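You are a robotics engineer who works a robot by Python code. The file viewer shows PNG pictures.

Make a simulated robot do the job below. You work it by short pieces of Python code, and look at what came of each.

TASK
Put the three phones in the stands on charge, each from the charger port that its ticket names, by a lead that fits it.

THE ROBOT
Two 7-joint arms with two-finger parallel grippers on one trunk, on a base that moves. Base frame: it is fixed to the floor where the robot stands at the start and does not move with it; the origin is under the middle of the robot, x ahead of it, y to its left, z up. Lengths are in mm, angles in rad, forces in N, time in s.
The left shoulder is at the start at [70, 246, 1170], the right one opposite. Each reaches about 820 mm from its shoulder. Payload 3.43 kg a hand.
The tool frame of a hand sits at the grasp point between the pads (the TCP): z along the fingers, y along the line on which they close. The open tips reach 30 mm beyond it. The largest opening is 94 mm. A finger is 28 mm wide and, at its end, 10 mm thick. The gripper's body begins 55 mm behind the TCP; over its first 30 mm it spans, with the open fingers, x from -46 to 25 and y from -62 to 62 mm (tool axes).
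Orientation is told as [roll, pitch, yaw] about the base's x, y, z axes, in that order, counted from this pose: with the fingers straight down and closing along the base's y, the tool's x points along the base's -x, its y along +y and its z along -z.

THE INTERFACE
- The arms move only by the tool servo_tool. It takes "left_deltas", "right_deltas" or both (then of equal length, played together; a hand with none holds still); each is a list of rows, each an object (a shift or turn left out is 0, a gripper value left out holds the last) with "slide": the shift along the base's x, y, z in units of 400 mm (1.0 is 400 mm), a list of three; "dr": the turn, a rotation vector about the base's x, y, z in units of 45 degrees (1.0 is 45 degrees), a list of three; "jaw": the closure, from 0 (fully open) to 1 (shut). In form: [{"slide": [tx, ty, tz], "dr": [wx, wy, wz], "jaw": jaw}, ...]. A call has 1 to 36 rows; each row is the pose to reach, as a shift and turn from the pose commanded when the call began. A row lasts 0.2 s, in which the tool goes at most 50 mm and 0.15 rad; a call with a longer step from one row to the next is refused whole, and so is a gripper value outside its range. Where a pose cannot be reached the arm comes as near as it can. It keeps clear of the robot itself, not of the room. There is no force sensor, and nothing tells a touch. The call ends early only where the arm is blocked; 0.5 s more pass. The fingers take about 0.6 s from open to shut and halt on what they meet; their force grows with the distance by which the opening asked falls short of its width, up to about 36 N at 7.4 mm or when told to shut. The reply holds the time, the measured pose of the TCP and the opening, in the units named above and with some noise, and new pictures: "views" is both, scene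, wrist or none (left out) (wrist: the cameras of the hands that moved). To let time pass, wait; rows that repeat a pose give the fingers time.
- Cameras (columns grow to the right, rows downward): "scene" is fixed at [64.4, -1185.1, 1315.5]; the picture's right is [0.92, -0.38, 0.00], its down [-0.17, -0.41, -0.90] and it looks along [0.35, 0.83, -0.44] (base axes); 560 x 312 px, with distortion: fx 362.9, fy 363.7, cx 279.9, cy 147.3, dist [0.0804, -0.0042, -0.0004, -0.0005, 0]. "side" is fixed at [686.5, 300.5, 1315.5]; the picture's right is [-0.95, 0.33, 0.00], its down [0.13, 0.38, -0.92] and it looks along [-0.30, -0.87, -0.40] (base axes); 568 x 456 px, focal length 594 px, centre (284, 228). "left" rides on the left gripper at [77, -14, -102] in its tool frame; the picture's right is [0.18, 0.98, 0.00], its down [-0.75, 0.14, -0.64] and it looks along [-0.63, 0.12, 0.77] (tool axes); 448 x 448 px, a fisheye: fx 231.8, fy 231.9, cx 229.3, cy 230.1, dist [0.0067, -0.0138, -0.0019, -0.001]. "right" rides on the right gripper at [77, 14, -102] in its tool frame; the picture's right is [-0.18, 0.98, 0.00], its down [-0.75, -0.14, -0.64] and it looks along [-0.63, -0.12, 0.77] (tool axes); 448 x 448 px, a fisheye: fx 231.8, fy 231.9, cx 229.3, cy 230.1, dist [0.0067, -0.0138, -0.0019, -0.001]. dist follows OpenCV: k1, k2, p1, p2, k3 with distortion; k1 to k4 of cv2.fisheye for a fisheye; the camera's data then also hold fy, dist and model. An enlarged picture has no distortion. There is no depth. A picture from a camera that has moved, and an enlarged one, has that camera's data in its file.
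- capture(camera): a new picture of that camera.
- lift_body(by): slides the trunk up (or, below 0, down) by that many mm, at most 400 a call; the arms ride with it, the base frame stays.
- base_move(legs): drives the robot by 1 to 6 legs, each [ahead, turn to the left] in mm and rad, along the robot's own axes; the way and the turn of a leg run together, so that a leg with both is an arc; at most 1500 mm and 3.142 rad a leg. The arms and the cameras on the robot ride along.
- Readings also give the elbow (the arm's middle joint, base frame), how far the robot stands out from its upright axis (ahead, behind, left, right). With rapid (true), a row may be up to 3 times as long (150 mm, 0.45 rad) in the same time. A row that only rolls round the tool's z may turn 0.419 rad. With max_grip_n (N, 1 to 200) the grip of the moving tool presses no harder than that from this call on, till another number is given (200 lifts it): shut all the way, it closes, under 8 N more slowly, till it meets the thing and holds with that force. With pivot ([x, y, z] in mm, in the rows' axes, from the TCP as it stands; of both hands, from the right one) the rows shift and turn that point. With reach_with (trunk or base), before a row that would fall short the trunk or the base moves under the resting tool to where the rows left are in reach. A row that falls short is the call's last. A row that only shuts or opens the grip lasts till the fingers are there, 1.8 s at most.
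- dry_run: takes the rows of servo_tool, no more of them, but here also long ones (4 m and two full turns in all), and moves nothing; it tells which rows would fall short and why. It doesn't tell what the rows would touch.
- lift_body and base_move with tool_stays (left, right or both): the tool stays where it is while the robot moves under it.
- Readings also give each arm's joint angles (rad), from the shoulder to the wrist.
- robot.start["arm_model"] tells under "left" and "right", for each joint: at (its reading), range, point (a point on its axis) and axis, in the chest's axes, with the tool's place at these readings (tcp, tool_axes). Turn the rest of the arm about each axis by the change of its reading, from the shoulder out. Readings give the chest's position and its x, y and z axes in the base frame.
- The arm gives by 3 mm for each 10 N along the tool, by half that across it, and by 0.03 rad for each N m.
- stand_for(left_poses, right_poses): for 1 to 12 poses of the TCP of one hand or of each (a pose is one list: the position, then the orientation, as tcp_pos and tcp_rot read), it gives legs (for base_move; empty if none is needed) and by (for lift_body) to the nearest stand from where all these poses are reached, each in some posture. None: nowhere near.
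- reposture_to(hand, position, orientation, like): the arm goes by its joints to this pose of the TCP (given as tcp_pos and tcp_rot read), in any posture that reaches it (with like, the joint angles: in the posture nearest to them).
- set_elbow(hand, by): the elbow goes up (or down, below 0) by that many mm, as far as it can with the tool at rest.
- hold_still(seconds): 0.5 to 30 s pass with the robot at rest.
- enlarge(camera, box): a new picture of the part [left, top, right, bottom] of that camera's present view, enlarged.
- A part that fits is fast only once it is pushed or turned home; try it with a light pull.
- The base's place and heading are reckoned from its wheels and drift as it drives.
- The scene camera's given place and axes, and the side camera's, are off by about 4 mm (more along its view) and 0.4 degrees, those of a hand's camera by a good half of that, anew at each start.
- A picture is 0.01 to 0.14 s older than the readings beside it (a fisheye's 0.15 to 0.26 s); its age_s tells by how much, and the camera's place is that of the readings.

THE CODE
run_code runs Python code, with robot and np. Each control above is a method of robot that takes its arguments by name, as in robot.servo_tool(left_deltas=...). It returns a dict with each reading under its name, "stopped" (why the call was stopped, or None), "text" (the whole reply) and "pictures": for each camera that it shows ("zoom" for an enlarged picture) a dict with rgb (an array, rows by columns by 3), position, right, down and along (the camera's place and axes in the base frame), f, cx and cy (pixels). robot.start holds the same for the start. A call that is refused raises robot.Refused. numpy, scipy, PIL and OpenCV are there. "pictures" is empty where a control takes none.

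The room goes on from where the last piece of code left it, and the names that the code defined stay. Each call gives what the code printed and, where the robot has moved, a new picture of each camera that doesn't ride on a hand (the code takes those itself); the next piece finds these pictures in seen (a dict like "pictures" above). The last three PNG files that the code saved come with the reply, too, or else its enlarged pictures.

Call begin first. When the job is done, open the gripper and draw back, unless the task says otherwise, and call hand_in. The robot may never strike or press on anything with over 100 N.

Request:
begin()

```text
The code runs in /workdir/runs/start0.
time_s: 0.0
left_tcp_pos: [416.5, -81.5, 1162.3]
left_tcp_rot: [0.001, 0.001, 0.004]
left_finger_gap: 94.0
left_joint angles: [2.278, 0.049, 1.328, 1.431, 1.723, 1.826, -2.443]
left_elbow: [299.1, 231.3, 1352.4]
right_tcp_pos: [220.5, -695.6, 1107.2]
right_tcp_rot: [-0.001, 0.001, 0.001]
right_finger_gap: 94.3
right_joint angles: [1.347, 2.1, 2.018, 1.545, -0.621, -2.302, 0.325]
right_elbow: [-45.9, -510.6, 1208.9]
trunk travel left (down, up): [-750.0, 90.0]
robot x, y, heading: [3.8, 2.0, -0.002]
stands out: [476.0, 272.0, 309.0, 757.0]
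chest position: [1.0, 1.1, 1170.4]
chest axes: [[1.0, 0.0, -0.0001], [0.0, 1.0, 0.0003], [0.0001, -0.0003, 1.0]]
at 0 s; pictures: scene, side
```

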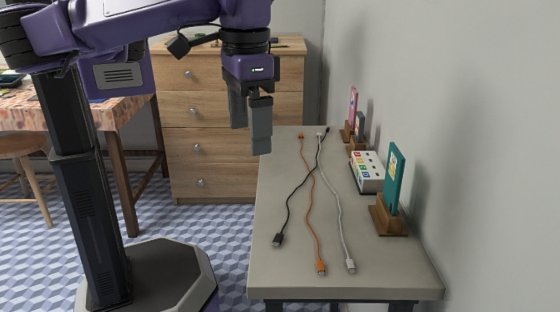

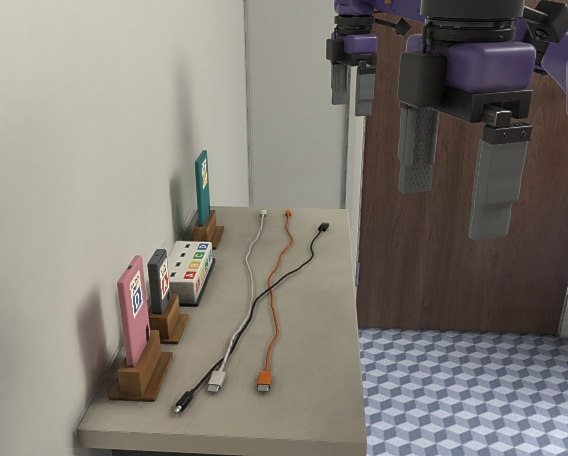

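```python
print(robot.start.keys())
print(robot.start['text'] if 'text' in robot.start else '')
print(robot.start['arm_model'])
for k,v in robot.start['pictures'].items():
    print(k,{a:b for a,b in v.items() if a!='rgb'})
r=robot.enlarge(camera='side',box=[90,130,350,440])
r=robot.enlarge(camera='scene',box=[240,70,460,290])
r=robot.capture(camera='left')
from PIL import Image
Image.fromarray(r['pictures']['left']['rgb']).save('l.png')
```

```text
dict_keys(['stopped', 'text', 'time_s', 'left_tcp_pos', 'left_tcp_rot', 'left_finger_gap', 'left_joint angles', 'left_elbow', 'right_tcp_pos', 'right_tcp_rot', 'right_finger_gap', 'right_joint angles', 'right_elbow', 'trunk travel left (down, up)', 'robot x, y, heading', 'stands out', 'chest position', 'chest axes', 'pictures', 'arm_model'])
time_s: 0.0
left_tcp_pos: [416.5, -81.5, 1162.3]
left_tcp_rot: [0.001, 0.001, 0.004]
left_finger_gap: 94.0
left_joint angles: [2.278, 0.049, 1.328, 1.431, 1.723, 1.826, -2.443]
left_elbow: [299.1, 231.3, 1352.4]
right_tcp_pos: [220.5, -695.6, 1107.2]
right_tcp_rot: [-0.001, 0.001, 0.001]
right_finger_gap: 94.3
right_joint angles: [1.347, 2.1, 2.018, 1.545, -0.621, -2.302, 0.325]
right_elbow: [-45.9, -510.6, 1208.9]
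trunk travel left (down, up): [-750.0, 90.0]
robot x, y, heading: [3.8, 2.0, -0.002]
stands out: [476.0, 272.0, 309.0, 757.0]
chest position: [1.0, 1.1, 1170.4]
chest axes: [[1.0, 0.0, -0.0001], [0.0, 1.0, 0.0003], [0.0001, -0.0003, 1.0]]
{'left': {'at': [2.27731, 0.04869, 1.32802, 1.43187, 1.72316, 1.82509, -2.44364], 'range': [[-1.15192, 2.96706], [-0.40143, 2.56563], [-2.56563, 2.56563], [0.03491, 2.51327], [-2.86234, 2.86234], [-2.86234, 2.86234], [-3.00197, 3.00197]], 'point': [[69.9, 177.4, 0.0], [69.9, 246.6, 0.0], [135.9, 250.9, 56.3], [295.6, 232.0, 183.3], [348.7, 135.4, 196.4], [415.9, -81.5, 182.7], [415.9, -81.5, 127.7]], 'axis': [[0.0, -1.0, 0.0003], [-0.6493, 0.0002, 0.7606], [-0.7597, -0.0489, -0.6485], [0.6213, 0.2398, -0.746], [-0.2953, 0.9535, 0.0606], [0.5551, 0.6647, 0.5], [-0.0006, 0.0008, 1.0]], 'slides': [False, False, False, False, False, False, False], 'tcp': [416.0, -81.6, -7.3], 'tool_axes': [[-1.0, -0.0015, -0.0006], [-0.0015, 1.0, -0.0008], [0.0006, -0.0008, -1.0]]}, 'right': {'at': [1.34774, 2.09981, 2.01673, 1.54479, -0.62134, -2.30157, 0.32533], 'range': [[-1.15192, 2.96706], [-0.40143, 2.56563], [-2.56563, 2.56563], [0.03491, 2.51327], [-2.86234, 2.86234], [-2.86234, 2.86234], [-3.00197, 3.00197]], 'point': [[69.9, -176.7, 0.1], [69.9, -245.9, 0.1], [27.2, -320.9, 9.9], [-47.2, -509.4, 39.9], [27.6, -585.8, 69.9], [219.1, -694.4, 127.1], [219.1, -694.5, 72.1]], 'axis': [[0.0, -1.0, 0.0003], [-0.2212, -0.0003, -0.9752], [-0.4921, -0.8633, 0.1119], [-0.1636, 0.2179, 0.9622], [0.8419, -0.4775, 0.2513], [0.2771, -0.8213, -0.4987], [0.0003, -0.0017, -1.0]], 'slides': [False, False, False, False, False, False, False], 'tcp': [219.2, -694.7, -62.9], 'tool_axes': [[-1.0, -0.0003, -0.0003], [-0.0003, 1.0, -0.0017], [0.0003, -0.0017, -1.0]]}}
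scene {'position': array([   64.4, -1185.1,  1315.5]), 'right': array([ 0.9231, -0.3845,  0.    ]), 'down': array([-0.1692, -0.4061, -0.8981]), 'along': array([ 0.3453,  0.829 , -0.4399]), 'f': 362.9, 'cx': 279.9, 'cy': 147.3, 'fy': 363.7, 'dist': array([ 0.0804, -0.0042, -0.0004, -0.0005,  0.    ]), 'model': 'radial', 'age_s': 0.04}
right {'position': array([ 142.4, -680.2, 1209.1]), 'right': array([ 0.1848,  0.9828, -0.0019]), 'down': array([ 0.7529, -0.1403,  0.6431]), 'along': array([ 0.6318, -0.1203, -0.7658]), 'f': 231.8, 'cx': 229.3, 'cy': 230.1, 'fy': 231.9, 'dist': array([ 0.0067, -0.0138, -0.0019, -0.001 ]), 'model': 'fisheye', 'age_s': 0.192}
left {'position': array([ 340.8,  -97.4, 1265.5]), 'right': array([-1.849e-01,  9.827e-01, -5.000e-04]), 'down': array([0.7521, 0.1419, 0.6437]), 'along': array([ 0.6326,  0.1187, -0.7653]), 'f': 231.8, 'cx': 229.3, 'cy': 230.1, 'fy': 231.9, 'dist': array([ 0.0067, -0.0138, -0.0019, -0.001 ]), 'model': 'fisheye', 'age_s': 0.197}
side {'position': array([ 686.5,  300.5, 1315.5]), 'right': array([-0.9455,  0.3255,  0.    ]), 'down': array([ 0.1301,  0.3778, -0.9167]), 'along': array([-0.2984, -0.8668, -0.3996]), 'f': 594.1, 'cx': 284.0, 'cy': 228.0, 'age_s': 0.019}
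at 0 s; pictures: l.png
```

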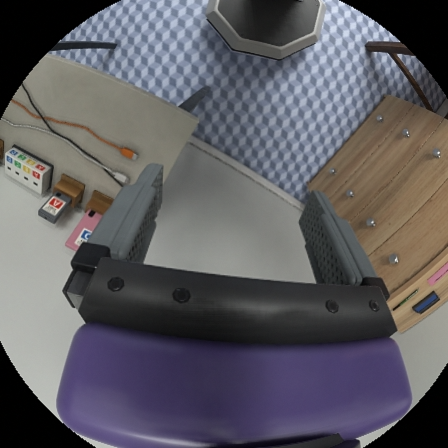

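```python
import cv2, numpy as np
from PIL import Image
from scipy.spatial.transform import Rotation as Rot
def save(p,name,scale=1):
    im=p['rgb']
    if scale!=1: im=cv2.resize(im,None,fx=scale,fy=scale,interpolation=cv2.INTER_CUBIC)
    Image.fromarray(im).save(name)
def zoom(cam,box,name=None):
    r=robot.enlarge(camera=cam,box=box)
    p=r['pictures']['zoom']
    if name: save(p,name)
    return p
z1=zoom('side',[90,130,350,440],'z1.png')
z2=zoom('scene',[240,70,460,290],'z2.png')
r=robot.capture(camera='right'); save(r['pictures']['right'],'r.png',2)
print({a:b for a,b in z1.items() if a!='rgb'}, z1['rgb'].shape)
print({a:b for a,b in z2.items() if a!='rgb'}, z2['rgb'].shape)
```

```text
{'position': array([ 686.5,  300.5, 1315.5]), 'right': array([-0.9455,  0.3255,  0.    ]), 'down': array([ 0.1301,  0.3778, -0.9167]), 'along': array([-0.2984, -0.8668, -0.3996]), 'f': 873.9, 'cx': 378.1, 'cy': 144.2, 'age_s': 0.019} (456, 568, 3)
{'position': array([   64.4, -1185.1,  1315.5]), 'right': array([ 0.9231, -0.3845,  0.    ]), 'down': array([-0.1692, -0.4061, -0.8981]), 'along': array([ 0.3453,  0.829 , -0.4399]), 'f': 520.6, 'cx': 181.7, 'cy': 110.0, 'age_s': 0.04} (312, 560, 3)
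at 0 s; pictures: z1.png, z2.png, r.png
```

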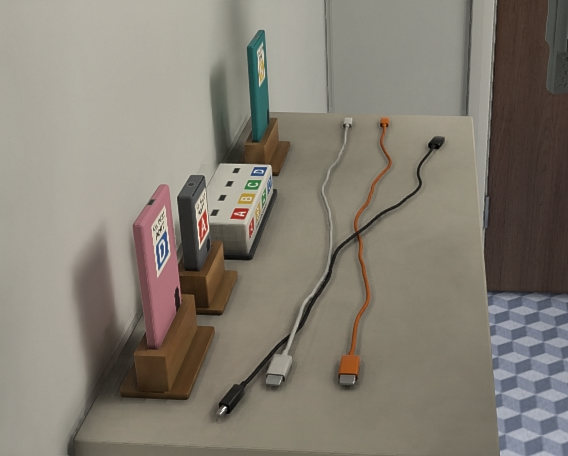

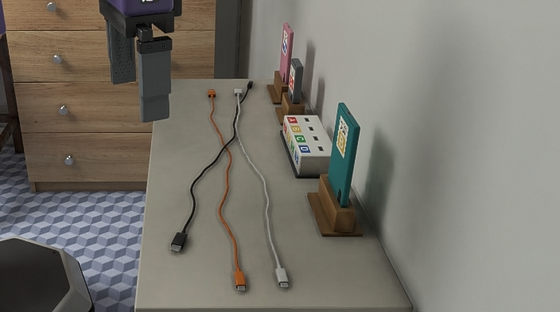

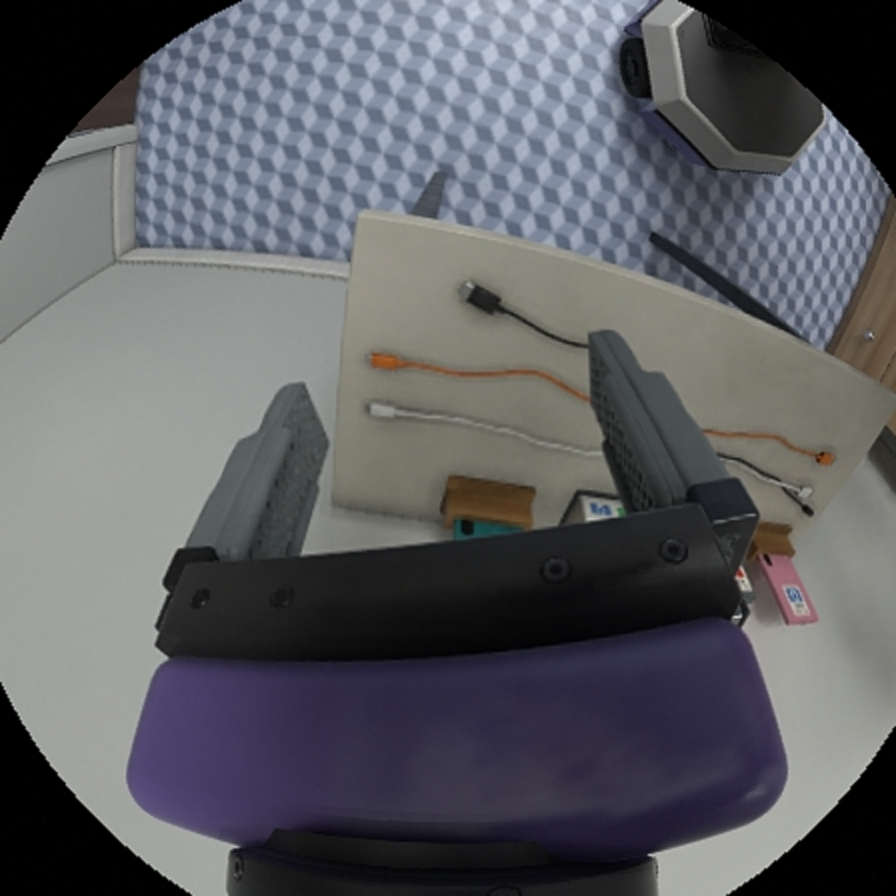

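```python
def ray(p,u,v):
    f=p['f']; fy=p.get('fy',f)
    x=(u-p['cx'])/f; y=(v-p['cy'])/fy
    m=p.get('model',None)
    if m=='fisheye':
        pts=cv2.fisheye.undistortPoints(np.array([[[x,y]]],float),np.eye(3),np.array(p['dist'],float))
        x,y=pts[0,0]
    elif m=='radial':
        pts=cv2.undistortPoints(np.array([[[x,y]]],float),np.eye(3),np.array(p['dist'],float))
        x,y=pts[0,0]
    d=np.array(p['right'])*x+np.array(p['down'])*y+np.array(p['along'])
    return np.array(p['position'],float), d/np.linalg.norm(d)
def proj(p,X):
    X=np.atleast_2d(np.array(X,float))-p['position']
    c=np.stack([X@p['right'],X@p['down'],X@p['along']],1)
    f=p['f']; fy=p.get('fy',f)
    m=p.get('model',None)
    x=c[:,0]/c[:,2]; y=c[:,1]/c[:,2]
    if m=='fisheye':
        r=np.hypot(c[:,0],c[:,1]); th=np.arctan2(r,c[:,2]); k=p['dist']
        td=th*(1+k[0]*th**2+k[1]*th**4+k[2]*th**6+k[3]*th**8)
        x=c[:,0]/np.maximum(r,1e-9)*td; y=c[:,1]/np.maximum(r,1e-9)*td
    elif m=='radial':
        k=p['dist']; r2=x*x+y*y; s=1+k[0]*r2+k[1]*r2*r2+k[4]*r2**3
        x,y=x*s+2*k[2]*x*y+k[3]*(r2+2*x*x), y*s+k[2]*(r2+2*y*y)+2*k[3]*x*y
    return np.stack([x*f+p['cx'],y*fy+p['cy']],1)
def onz(p,u,v,z):
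    o,d=ray(p,u,v); return o+d*(z-o[2])/d[2]
def tri(*obs):
    A=np.zeros((3,3)); b=np.zeros(3); rs=[]
    for p,u,v in obs:
        o,d=ray(p,u,v); M=np.eye(3)-np.outer(d,d); A+=M; b+=M@o; rs.append((o,d,M))
    X=np.linalg.solve(A,b)
    return X,[round(float(np.linalg.norm(M@(X-o))),1) for o,d,M in rs]
np.set_printoptions(precision=1,suppress=True)
print(tri((z1,349,370),(z2,212,93)))
print(tri((z1,280,368),(z2,238,91)))
print(tri((z1,232,399),(z2,249,85)))
print(tri((z1,436,143),(z2,179,241)))
print(tri((z1,384,122),(z2,241,279)))
print(tri((z1,347,122),(z2,282,277)))
a=zoom('side',[160,350,290,430],'z1.png')
b=zoom('side',[100,230,230,340],'z2.png')
c=zoom('scene',[265,225,365,285],'z3.png')
```

```text
(array([ 518. , -264.7,  854.6]), [0.5, 0.5])
(array([ 571.9, -282.3,  857.3]), [0.3, 0.3])
(array([ 614.6, -258.2,  855.3]), [1.5, 1.5])
(array([ 269.5, -679.6,  854.1]), [1.5, 1.5])
(array([ 311.1, -772.6,  854.4]), [2.6, 2.6])
(array([ 359.4, -789.2,  854.5]), [1.8, 1.8])
at 0 s; pictures: z1.png, z2.png, z3.png
```

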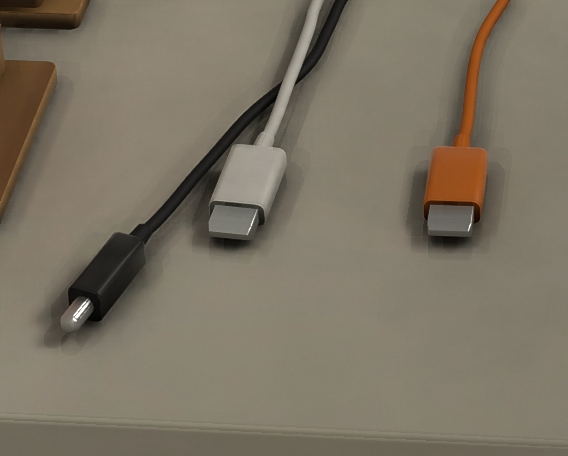

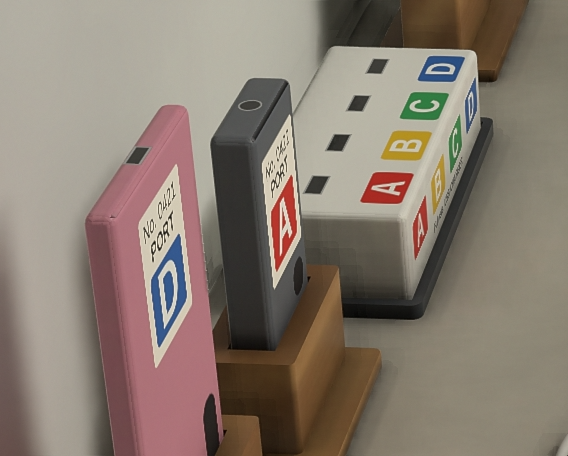

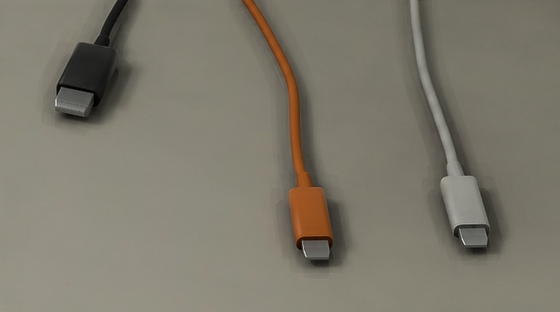

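```python
a=zoom('side',[160,135,254,215],'z1.png')
b=zoom('side',[245,185,340,250],'z2.png')
c=zoom('scene',[345,130,438,190],'z3.png')
```

```text
at 0 s; pictures: z1.png, z2.png, z3.png
```

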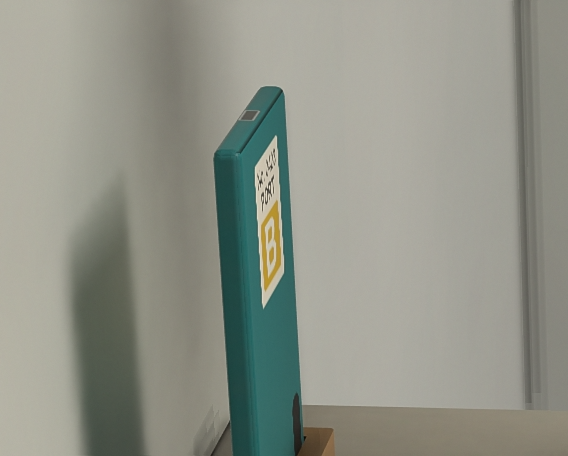

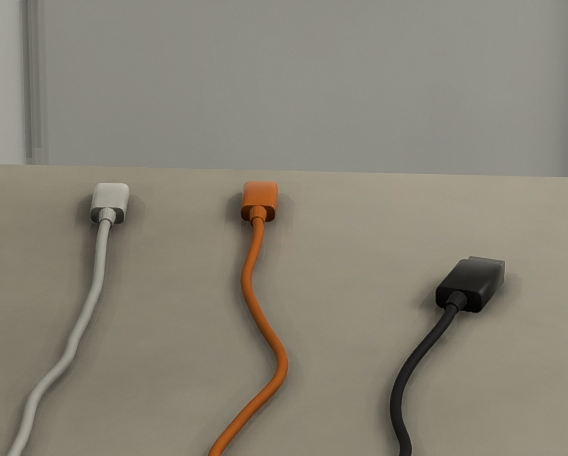

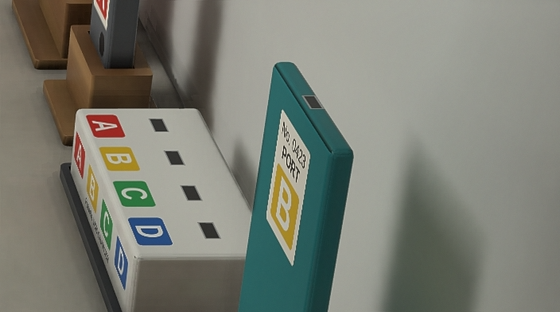

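```python
sb=zoom('side',[100,230,230,340])
sa=a; sc=c
ports={}
for n,(p1,p2) in dict(A=((317,185),(158,125)),B=((338,142),(174,158)),C=((358,103),(191,193)),D=((377,66),(209,230))).items():
    X,e=tri((sb,*p1),(sc,*p2)); ports[n]=X; print(n,X,e)
print('teal',tri((sa,249,116),(sc,313,101)))
S=robot.start['pictures']
for uv in [(366,445),(79,430),(349,209),(205,207)]:
    print(onz(S['side'],*uv,850))
for uv in [(247,287),(445,287),(262,125)]:
    print(onz(S['scene'],*uv,850))
a1=zoom('side',[380,80,560,250],'z1.png')
c1=zoom('scene',[310,75,403,135],'z2.png')
c2=zoom('scene',[200,70,320,165],'z3.png')
```

```text
A [ 586.9 -508.1  891.4] [0.8, 0.8]
B [ 573.7 -539.9  891.5] [0.9, 0.9]
C [ 560.7 -571.2  891.4] [1.1, 1.1]
D [ 547.7 -602.4  891.6] [1.3, 1.3]
teal (array([ 496.2, -709.7, 1013.7]), [1.8, 1.8])
[ 444.8 -133.   850. ]
[ 733.7 -256.2  850. ]
[ 176.1 -759.6  850. ]
[ 461.8 -870.2  850. ]
[ 182.7 -762.3  850. ]
[ 479.  -881.5  850. ]
[ 439.5 -129.4  850. ]
at 0 s; pictures: z1.png, z2.png, z3.png
```

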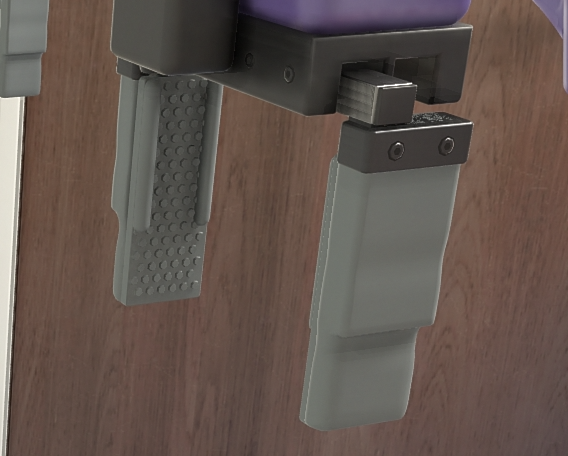

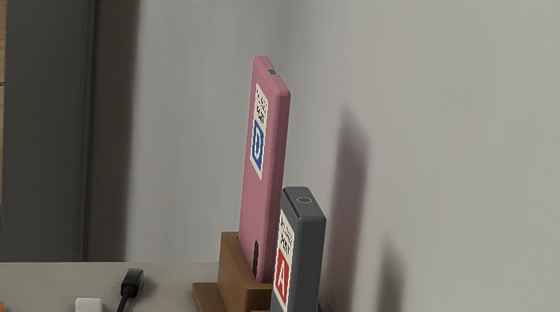

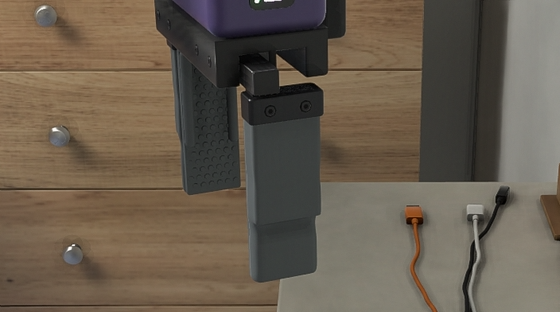

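```python
TH=np.radians(-22.6)
Tm=Rot.from_euler('z',TH).as_matrix()   # table frame (n,u,z) -> base
def toT(X): return Tm.T@np.array(X,float)
def toB(X): return Tm@np.array(X,float)
print('pink',toT(tri((sb,138,155),(c1,273,72))[0]))
print('grey',toT(tri((sb,250,105),(c1,304,200))[0]))
for k in ports: print(k,toT(ports[k]))
for uv in [(176,204),(253,204),(133,236),(165,177),(50,226)]:
    print(uv,toT(onz(S['scene'],*uv,0)))
for uv in [(125,131),(60,126),(184,106),(380,28),(340,43)]:
    print(uv,toT(onz(S['right'],*uv,0)))
for uv in [(308,190),(383,100),(190,140),(440,118)]:
    print(uv,toT(onz(S['left'],*uv,0)))
```

```text
pink [ 731.8  -49.7 1003.6]
grey [ 731.4 -154.5  967.6]
A [ 737.  -243.5  891.4]
B [ 737.2 -277.9  891.5]
C [ 737.2 -311.8  891.4]
D [ 737.1 -345.7  891.6]
(176, 204) [-129.8  817.4    0. ]
(253, 204) [347.5 813.6   0. ]
(133, 236) [-283.3  521.9    0. ]
(165, 177) [-290.  1143.8    0. ]
(50, 226) [-768.2  618.7    0. ]
(125, 131) [  804.7 -1080.6     0. ]
(60, 126) [  789.1 -1551.3     0. ]
(184, 106) [ 628.7 -761.3   -0. ]
(380, 28) [-158.2  129.7    0. ]
(340, 43) [ 72.  -75.8   0. ]
(308, 190) [677.  865.2   0. ]
(383, 100) [-101.5  833.7    0. ]
(190, 140) [809.7  75.8   0. ]
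(440, 118) [-443.3 1302.8    0. ]
at 0 s; pictures: none, as the robot has not moved
```

```python
R0=np.diag([-1.,1,-1])
def rpy2R(r): return Rot.from_euler('xyz',r).as_matrix()@R0
def R2rpy(R): return Rot.from_matrix(R@R0.T).as_euler('xyz')
ST=dict(robot.start)
def upd(r):
    for k,v in r.items():
        if k not in('pictures','text'): ST[k]=v
    if r.get('stopped'): print('STOPPED:',r['stopped'])
    return r
def pose(h): return np.array(ST[h+'_tcp_pos'],float), rpy2R(ST[h+'_tcp_rot'])
def rows_to(p0,Ra,p1,Rb,jaw=None,step=35,astep=0.11,n=None):
    dp=np.array(p1)-p0; rv=Rot.from_matrix(Rb@Ra.T).as_rotvec()
    if n is None: n=int(max(1,np.ceil(np.linalg.norm(dp)/step),np.ceil(np.linalg.norm(rv)/astep)))
    rows=[]
    for i in range(1,n+1):
        row={'slide':list(map(float,dp*i/n/400)),'dr':list(map(float,rv*i/n/(np.pi/4)))}
        if jaw is not None: row['jaw']=float(jaw)
        rows.append(row)
    return rows
def status(h):
    p,R=pose(h)
    print(h,'T',toT(p),'rpyT',np.degrees(R2rpy(Tm.T@R)),'gap',ST[h+'_finger_gap'],'elbowT',toT(ST[h+'_elbow']),'q',np.round(ST[h+'_joint angles'],2).tolist())
def dry(h,p1,Rb):
    p0,Ra=pose(h)
    r=robot.dry_run(**{h+'_deltas':rows_to(p0,Ra,p1,Rb,step=50,astep=0.15)})
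    print(r['text']); return r
dry('right',[380,-260,1180],R0)
dry('left',[380,260,1180],R0)
```

```text
every row is in reach
every row is in reach
at 0 s; pictures: scene, side
```

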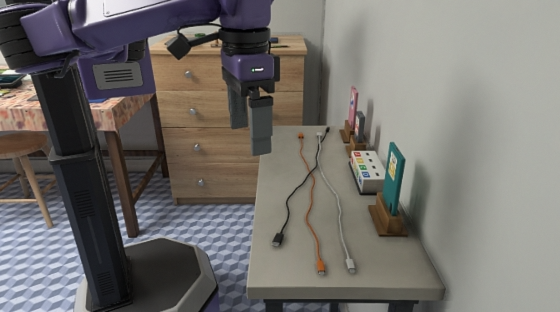

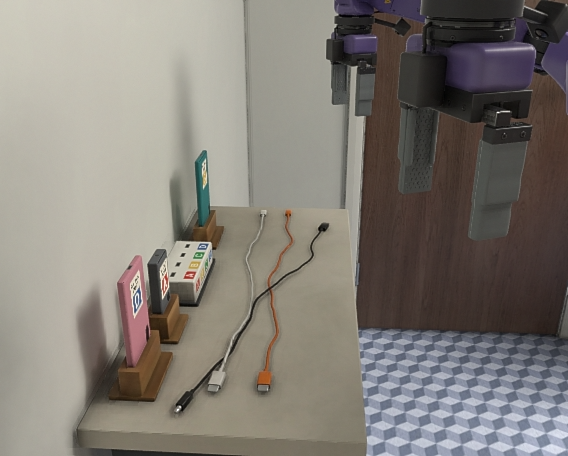

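```python
def move(h,p1,Rb,jaw=None,step=35,astep=0.11,n=None,hold=0,**kw):
    p0,Ra=pose(h)
    rows=rows_to(p0,Ra,p1,Rb,jaw,step,astep,n)
    rows+= [rows[-1]]*hold
    r=upd(robot.servo_tool(**{h+'_deltas':rows},**kw))
    p,R=pose(h)
    e=np.linalg.norm(p-p1); ea=np.degrees(Rot.from_matrix(R@Rb.T).magnitude())
    if e>4 or ea>2: print('off by',e,ea, r['text'][:300])
    return r
move('left',np.array([380,240,1180]),R0)
move('right',np.array([380,-240,1180]),R0)
status('left');status('right')
print(ST['stands out'])
tgt=toB([160,-300,0]); cur=np.array(ST['robot x, y, heading'])
d=tgt[:2]-cur[:2]; hd=np.arctan2(d[1],d[0])
r=upd(robot.base_move(legs=[[0,float(hd-cur[2])],[float(np.linalg.norm(d)),0],[0,float(TH-hd)]]))
print(r['text'])
```

```text
left T [ 258.9  366.6 1179.8] rpyT [ 0.1  0.1 22.8] gap 94.0 elbowT [ -37.9  510.  1301.9] q [2.65, 1.06, 1.02, 2.08, 1.46, 2.13, -2.95]
right T [ 440.6  -74.8 1178.7] rpyT [-0.3  0.1 22.6] gap 94.3 elbowT [ 387.2 -373.5 1227.8] q [1.92, 1.11, 1.82, 2.08, -0.06, -2.61, 2.15]
[439.0, 272.0, 562.0, 563.0]
time_s: 15.1
left_tcp_pos: [474.1, -256.1, 1179.3]
left_tcp_rot: [0.002, -0.004, -0.376]
left_finger_gap: 94.0
left_joint angles: [2.646, 1.058, 1.025, 2.077, 1.457, 2.128, -2.95]
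left_elbow: [362.1, 53.8, 1306.4]
right_tcp_pos: [297.6, -699.9, 1179.4]
right_tcp_rot: [0.002, -0.002, -0.379]
right_finger_gap: 94.3
right_joint angles: [1.923, 1.114, 1.822, 2.082, -0.068, -2.597, 2.142]
right_elbow: [50.8, -876.9, 1227.2]
trunk travel left (down, up): [-747.0, 93.0]
robot x, y, heading: [35.3, -338.1, -0.38]
stands out: [438.0, 272.0, 561.0, 564.0]
chest position: [34.7, -339.3, 1166.3]
chest axes: [[0.9291, -0.3697, -0.0001], [0.3697, 0.9291, 0.0005], [-0.0001, -0.0005, 1.0]]
at 15 s; pictures: scene, side
```

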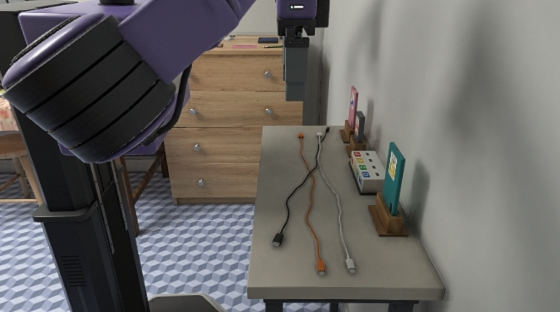

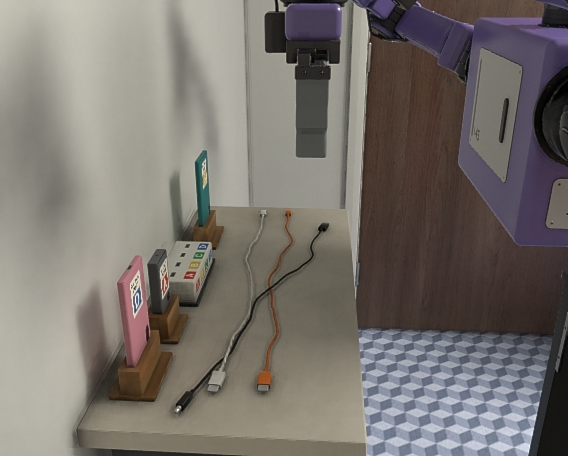

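```python
def RT(n=0,u=0,z=0):  # orientation in table frame by rpy degrees -> base
    return Tm@rpy2R(np.radians([n,u,z]))
move('left',toB([630,-130,1100]),RT(0,0,0))
move('right',toB([630,-450,1100]),RT(0,0,0))
status('left');status('right')
def cap(cam):
    r=upd(robot.capture(camera=cam)); return r['pictures'][cam]
L1=cap('left'); R1=cap('right')
save(L1,'l.png',2); save(R1,'r.png',2)
```

```text
left T [ 632.  -132.8 1102.3] rpyT [-0.3  0.2 -0.1] gap 94.0 elbowT [ 411.2  123.1 1308.4] q [2.29, 0.72, 1.09, 1.82, 1.53, 1.78, -2.77]
right T [ 629.5 -450.9 1098.2] rpyT [-0.3  0.1 -0.1] gap 94.3 elbowT [ 463.4 -725.4 1192.6] q [1.66, 0.78, 1.82, 1.86, -0.54, -2.36, 2.0]
at 18 s; pictures: scene, side, l.png, r.png
```

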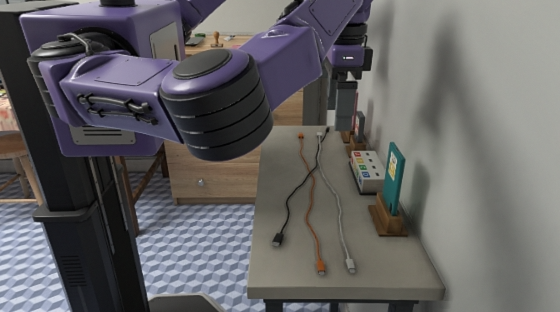

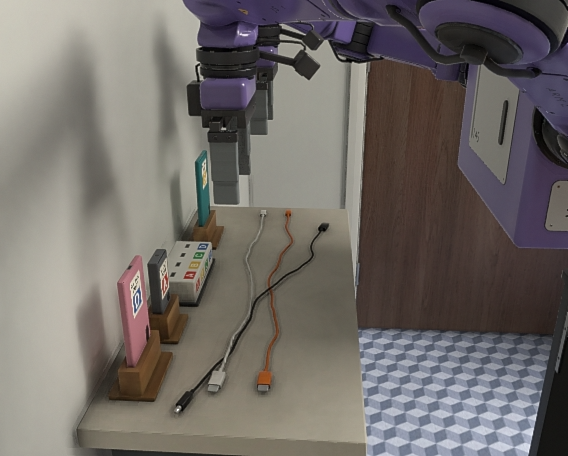

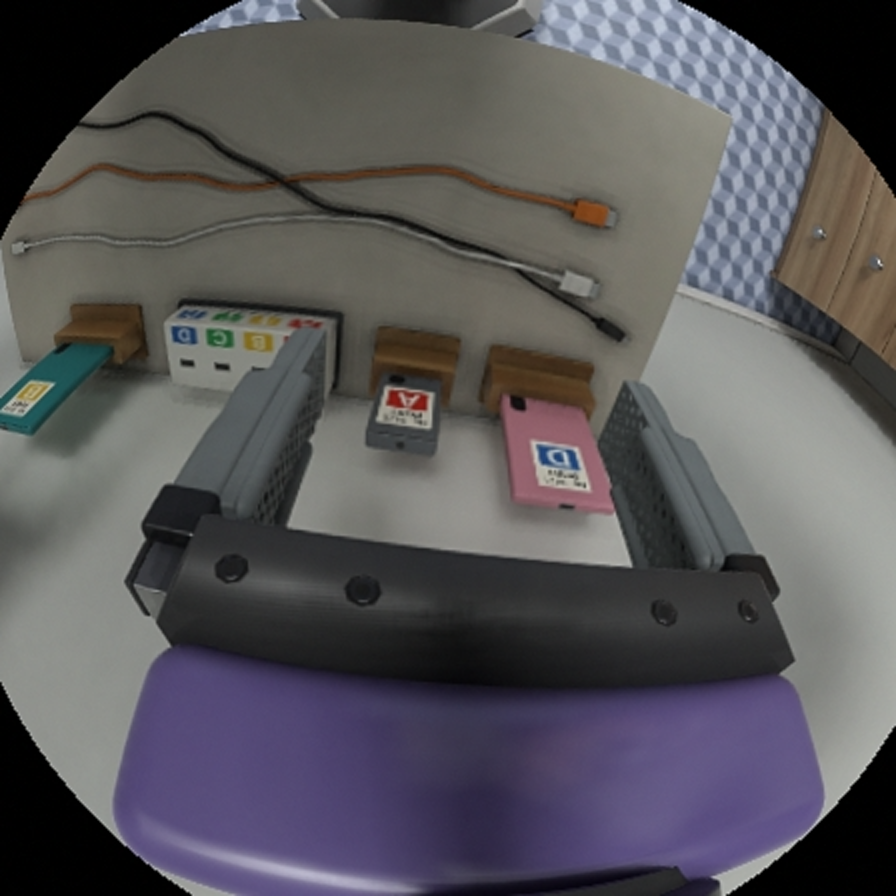

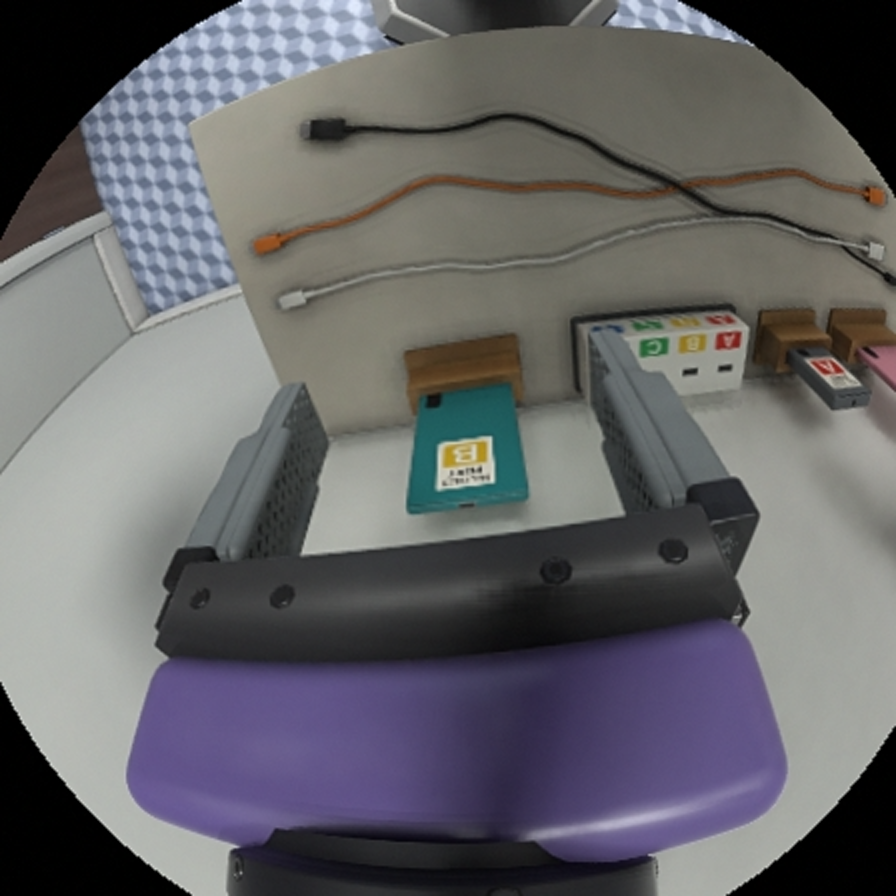

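```python
za=zoom('left',[130,70,230,170],'z1.png')
zb=zoom('left',[240,85,330,175],'z2.png')
zc=zoom('right',[110,50,215,165],'z3.png')
r=robot.capture(camera='left'); print(r['text']); print(r.keys())
for i in range(5):
    r=upd(robot.hold_still(seconds=0.5))
    print(r['left_tcp_pos'],r['left_tcp_rot'],r['right_tcp_pos'],r['right_tcp_rot'],r['robot x, y, heading'],r['chest position'])
for p in (za,zb,zc): print({a:b for a,b in p.items() if a!='rgb'})
```

```text
taken
dict_keys(['stopped', 'text', 'taken', 'pictures'])
[532.4, -365.4, 1102.2] [-0.006, 0.004, -0.396] [407.8, -658.0, 1098.1] [-0.004, 0.0, -0.396] [35.3, -338.1, -0.38] [33.7, -337.8, 1164.1]
[532.4, -365.3, 1102.2] [-0.006, 0.004, -0.396] [407.7, -658.0, 1098.1] [-0.003, 0.0, -0.399] [35.3, -338.1, -0.38] [33.7, -337.8, 1164.1]
[532.3, -365.3, 1102.3] [-0.006, 0.004, -0.396] [407.7, -658.0, 1098.1] [-0.003, 0.0, -0.399] [35.3, -338.1, -0.38] [33.6, -337.8, 1164.1]
[532.3, -365.3, 1102.3] [-0.006, 0.004, -0.396] [407.6, -658.0, 1098.2] [-0.003, 0.0, -0.399] [35.3, -338.1, -0.38] [33.6, -337.8, 1164.1]
[532.3, -365.3, 1102.3] [-0.006, 0.004, -0.396] [407.6, -658.0, 1098.2] [-0.003, 0.0, -0.399] [35.3, -338.1, -0.38] [33.6, -337.8, 1164.1]
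{'position': array([ 457.4, -347.3, 1204.4]), 'right': array([ 0.2,  1. , -0. ]), 'down': array([ 0.8, -0.2,  0.6]), 'along': array([ 0.6, -0.1, -0.8]), 'f': 705.0, 'cx': 419.6, 'cy': 634.8, 'age_s': 0.209}
{'position': array([ 457.4, -347.3, 1204.4]), 'right': array([ 0.2,  1. , -0. ]), 'down': array([ 0.8, -0.2,  0.6]), 'along': array([ 0.6, -0.1, -0.8]), 'f': 825.2, 'cx': -20.5, 'cy': 647.6, 'age_s': 0.209}
{'position': array([ 342.8, -613.8, 1202. ]), 'right': array([ 0.6,  0.8, -0. ]), 'down': array([ 0.6, -0.4,  0.6]), 'along': array([ 0.5, -0.4, -0.8]), 'f': 528.2, 'cx': 439.4, 'cy': 600.1, 'age_s': 0.203}
at 21 s; pictures: scene, side, z1.png, z2.png, z3.png
```

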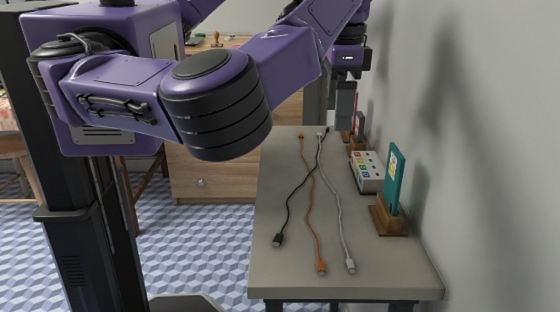

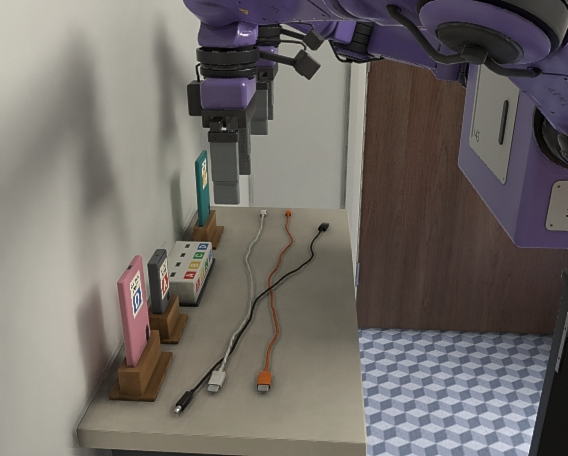

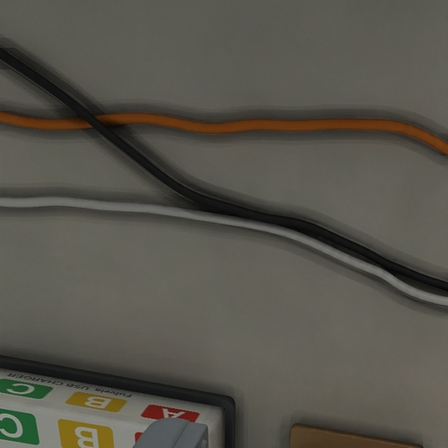

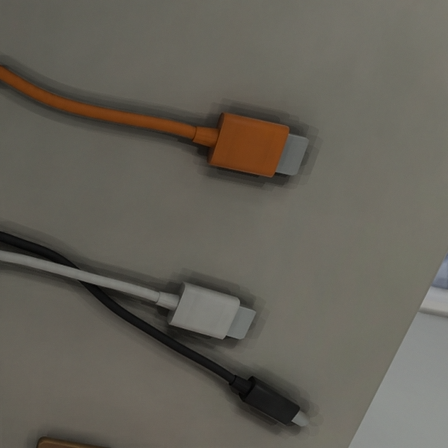

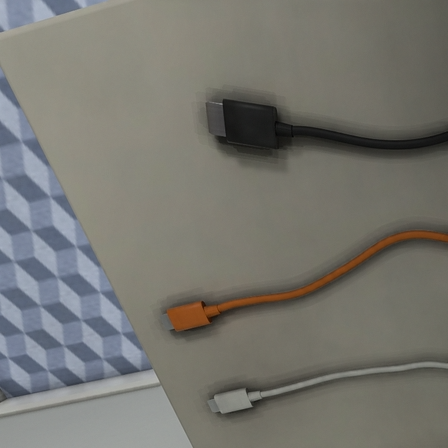

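```python
from scipy.optimize import least_squares
AM=robot.start['arm_model']
def fk(h,q,full=False):
    m=AM[h]; R=np.eye(3); t=np.zeros(3); pts=[]
    for i in range(7):
        a=np.array(m['axis'][i]); a=a/np.linalg.norm(a); p=np.array(m['point'][i])
        pts.append(R@p+t)
        Ri=Rot.from_rotvec(a*(q[i]-m['at'][i])).as_matrix()
        t=R@(p-Ri@p)+t; R=R@Ri
    C=np.array(ST['chest axes']).T; c=np.array(ST['chest position'])
    P=C@(R@np.array(m['tcp'])+t)+c; RR=C@R@np.array(m['tool_axes']).T
    if full: return P,RR,[C@x+c for x in pts]
    return P,RR
for h in('left','right'):
    P,R=fk(h,ST[h+'_joint angles']); print(P,pose(h)[0],np.degrees(Rot.from_matrix(R@pose(h)[1].T).magnitude()))
def ik(h,P,R,q0,w=0.02):
    rg=np.array(AM[h]['range'])
    def f(q):
        p,r=fk(h,q); return np.r_[(p-P)/100,Rot.from_matrix(r@R.T).as_rotvec()*2,w*(q-q0)*0.05]
    s=least_squares(f,np.clip(q0,rg[:,0]+.031,rg[:,1]-.031),bounds=(rg[:,0]+.03,rg[:,1]-.03))
    return s.x,np.linalg.norm(s.fun[:6])*100
LAST={}
def look(cam,X,half,name=None):
    """zoom on base point X, half field in mm"""
    p=cap(cam)
    uv=proj(p,X)[0]; d=np.linalg.norm(np.array(X)-p['position'])
    H,W=p['rgb'].shape[:2]
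    hp=max(half*p['f']/d, 4)
    hx=hp*W/H
    box=[max(0,uv[0]-hx),max(0,uv[1]-hp),min(W,uv[0]+hx),min(H,uv[1]+hp)]
    z=zoom(cam,[float(round(b)) for b in box],name)
    return z
def ortho(p,cT,half,res=0.1,grid=5):
    """top view in table frame on plane z=cT[2]; image up = +n, right = -u"""
    N=int(2*half/res)
    g=(np.arange(N)-(N-1)/2)*res
    U,Nn=np.meshgrid(cT[1]-g,cT[0]-g)
    X=np.stack([Nn.ravel(),U.ravel(),np.full(N*N,cT[2])],1)@Tm.T
    uv=proj(p,X).astype(np.float32)
    im=cv2.remap(p['rgb'],uv[:,0].reshape(N,N),uv[:,1].reshape(N,N),cv2.INTER_CUBIC)
    im=np.ascontiguousarray(im)
    if grid:
        ov=im.copy()
        for k in np.arange(np.ceil((cT[1]-half)/grid)*grid,cT[1]+half,grid):
            x=int(round((cT[1]-k)/res+(N-1)/2)); cv2.line(ov,(x,0),(x,N),(0,255,255),1)
            if k%(2*grid)==0: cv2.putText(im,str(int(k)),(x-14,12),0,0.38,(255,255,0),1); cv2.putText(ov,str(int(k)),(x-14,12),0,0.38,(255,255,0),1)
        for k in np.arange(np.ceil((cT[0]-half)/grid)*grid,cT[0]+half,grid):
            y=int(round((cT[0]-k)/res+(N-1)/2)); cv2.line(ov,(0,y),(N,y),(0,255,255),1)
            if k%(2*grid)==0: cv2.putText(im,str(int(k)),(1,y+4),0,0.38,(255,255,0),1); cv2.putText(ov,str(int(k)),(1,y+4),0,0.38,(255,255,0),1)
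        im=cv2.addWeighted(im,0.8,ov,0.2,0)
    return im
def show(ims,name):
    H=max(i.shape[0] for i in ims)
    Image.fromarray(np.hstack([np.pad(i,((0,H-i.shape[0]),(0,3),(0,0))) for i in ims])).save(name)
cT=np.array([730,-295,891.5])
zl=look('left',toB(cT),70); zr=look('right',toB(cT),70)
show([ortho(zl,cT,80,0.3,10),ortho(zr,cT,80,0.3,10),ortho(sb,cT,80,0.3,10)],'o.png')
```

```text
[ 531.3 -363.9 1101. ] [ 532.3 -365.3 1102.3] 0.12442956043509755
[ 406.2 -656.9 1098.8] [ 407.6 -658.  1098.2] 0.1115742726432477
at 21 s; pictures: o.png
```

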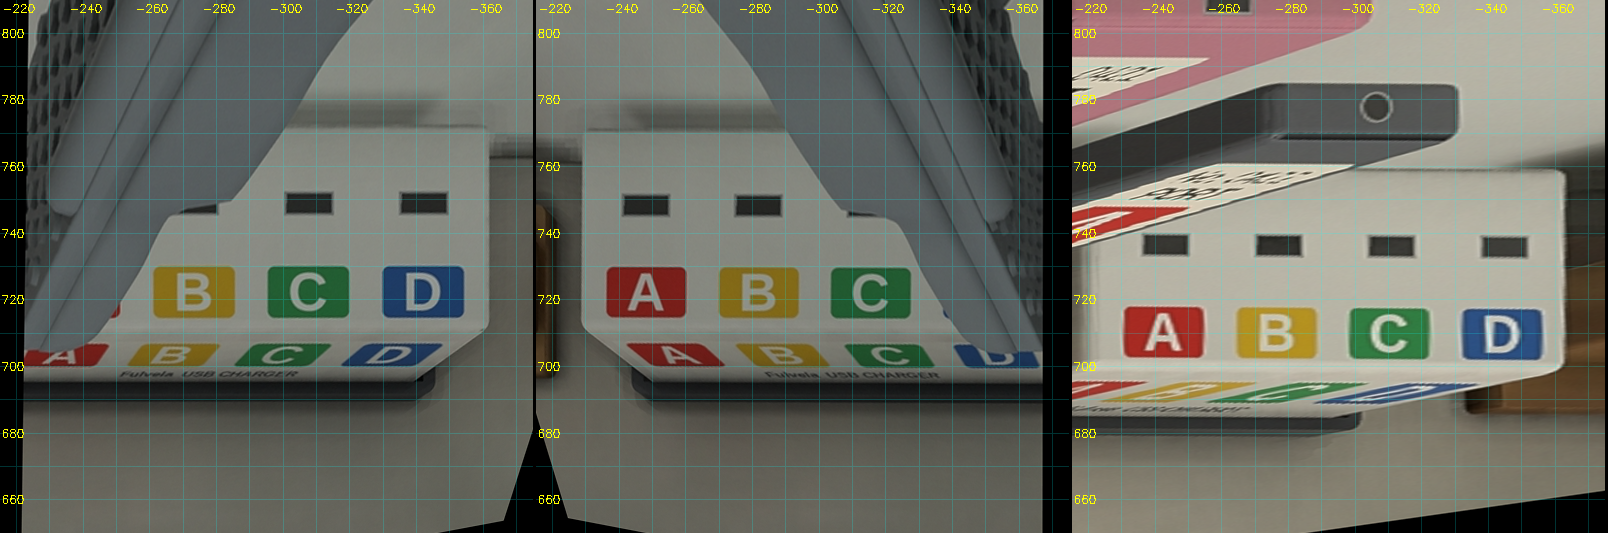

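```python
def Rgrasp(phi,al):
    """plug direction angle phi (deg from +n toward +u), al = angle between fingers and plug axis"""
    phi=np.radians(phi); al=np.radians(al)
    d=np.array([np.cos(phi),np.sin(phi),0]); k=np.array([0,0,1.])
    z=np.cos(al)*d-np.sin(al)*k; x=np.sin(al)*d+np.cos(al)*k
    return Tm@np.stack([x,np.cross(z,x),z],1)
def Rins(al,yaw=0): return RT(0,-al,yaw)
def path_ik(h,wps,q=None):
    q=np.array(ST[h+'_joint angles']) if q is None else q
    P,R=fk(h,q)
    for name,P1,R1 in wps:
        rv=Rot.from_matrix(R1@R.T).as_rotvec(); worst=0
        for s in np.linspace(0,1,9)[1:]:
            q,e=ik(h,P+(P1-P)*s,Rot.from_rotvec(rv*s).as_matrix()@R,q); worst=max(worst,e)
        P,R=P1,R1
        pts=fk(h,q,True)[2]
        print(h,name,'err',round(worst,1),np.round(q,2).tolist(),'elbow',toT(pts[3]),'wrist',toT(pts[5]))
    return q
al=40
path_ik('right',[('ins B',toB([720,-278,925]),Rins(al)),('graspW',toB([645,-55,880]),Rgrasp(85,al)),('ins B',toB([720,-278,925]),Rins(al)),('barrel',toB([670,-20,880]),Rgrasp(65,al)),('grey',toB([715,-155,1000]),Rins(al))])
path_ik('left',[('ins B',toB([720,-278,925]),Rins(al)),('graspw',toB([650,-575,880]),Rgrasp(-85,al)),('teal',toB([715,-465,1045]),Rins(al)),('blackA',toB([525,-510,880]),Rgrasp(-100,al)),('A',toB([720,-243,925]),Rins(al)),('pink',toB([715,-50,1035]),Rins(al))])
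```

```text
right ins B err 0.0 [1.23, 0.31, 1.66, 1.69, -2.03, -1.76, 1.95] elbow [ 504.8 -600.6 1072.8] wrist [ 597.8 -278.  1070.5]
right graspW err 0.0 [0.82, -0.11, 2.06, 1.19, -1.78, -1.08, 2.89] elbow [ 452.1 -482.4  981. ] wrist [ 632.3 -199.9 1002.2]
right ins B err 0.0 [1.25, 0.31, 1.65, 1.69, -2.03, -1.75, 1.96] elbow [ 505.8 -600.9 1076. ] wrist [ 597.8 -278.  1070.5]
right barrel err 19.6 [0.59, -0.37, 2.38, 1.09, -2.35, -1.03, 2.97] elbow [ 395.8 -417.2  957.7] wrist [ 617.6 -167.1  988.8]
right grey err 3.8 [1.12, -0.18, 1.99, 1.33, -2.14, -2.05, 1.87] elbow [ 490.7 -461.3 1053.5] wrist [ 592.8 -155.  1145.5]
left ins B err 0.0 [1.86, 0.26, 1.01, 1.76, 0.64, 1.23, -1.71] elbow [ 505.3    2.1 1230.9] wrist [ 597.9 -278.1 1070.5]
left graspw err 0.0 [1.07, -0.22, 1.75, 0.96, 1.2, 0.84, -0.77] elbow [ 473.5 -139.  1036.2] wrist [ 637.4 -430.1 1002.2]
left teal err 0.0 [1.96, -0.28, 1.22, 1.17, 0.97, 1.44, -2.02] elbow [ 482.6 -155.  1257.4] wrist [ 592.9 -465.1 1190.5]
left blackA err 0.0 [1.0, 0.13, 1.67, 1.59, 1.13, 0.91, -0.72] elbow [ 473.8  -39.9 1010. ] wrist [ 550.3 -366.7 1002.2]
left A err 0.0 [1.85, 0.38, 1.01, 1.84, 0.58, 1.23, -1.75] elbow [ 497.4   37.4 1225.4] wrist [ 597.9 -243.1 1070.5]
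left pink err 0.0 [2.22, 1.04, 0.9, 2.09, 0.83, 1.14, -2.28] elbow [ 367.4  189.1 1249.3] wrist [ 592.9  -50.1 1180.6]
at 21 s; pictures: none, as the robot has not moved
```

```python
move('left',toB([580,20,1120]),RT(0,0,0))
move('right',toB([620,-330,1080]),Rins(20))
move('right',toB([660,-295,1000]),Rins(35))
status('right')
p=cap('right'); save(p,'r.png',2)
z=look('right',toB([748,-295,885]),70,'z1.png')
```

```text
off by 30.010943235786993 0.526664962752184 time_s: 22.7
left_tcp_pos: [540.1, -234.0, 1115.9]
left_tcp_rot: [0.002, -0.005, -0.387]
left_finger_gap: 94.0
left_joint angles: [2.8, 0.96, 0.559, 2.005, 1.607, 1.749, -3.012]
left_elbow: [350.6, 47.0, 1327.0]
left hand out of reach, approached as far as the arm can: row 5 (row 5: joint 7 at its e
right T [ 660.7 -294.  1000.5] rpyT [ -0.2 -34.7   0.3] gap 94.3 elbowT [ 508.1 -627.  1116.6] q [1.4, 0.4, 1.71, 1.94, -1.63, -2.03, 2.14]
at 25 s; pictures: scene, side, r.png, z1.png
```

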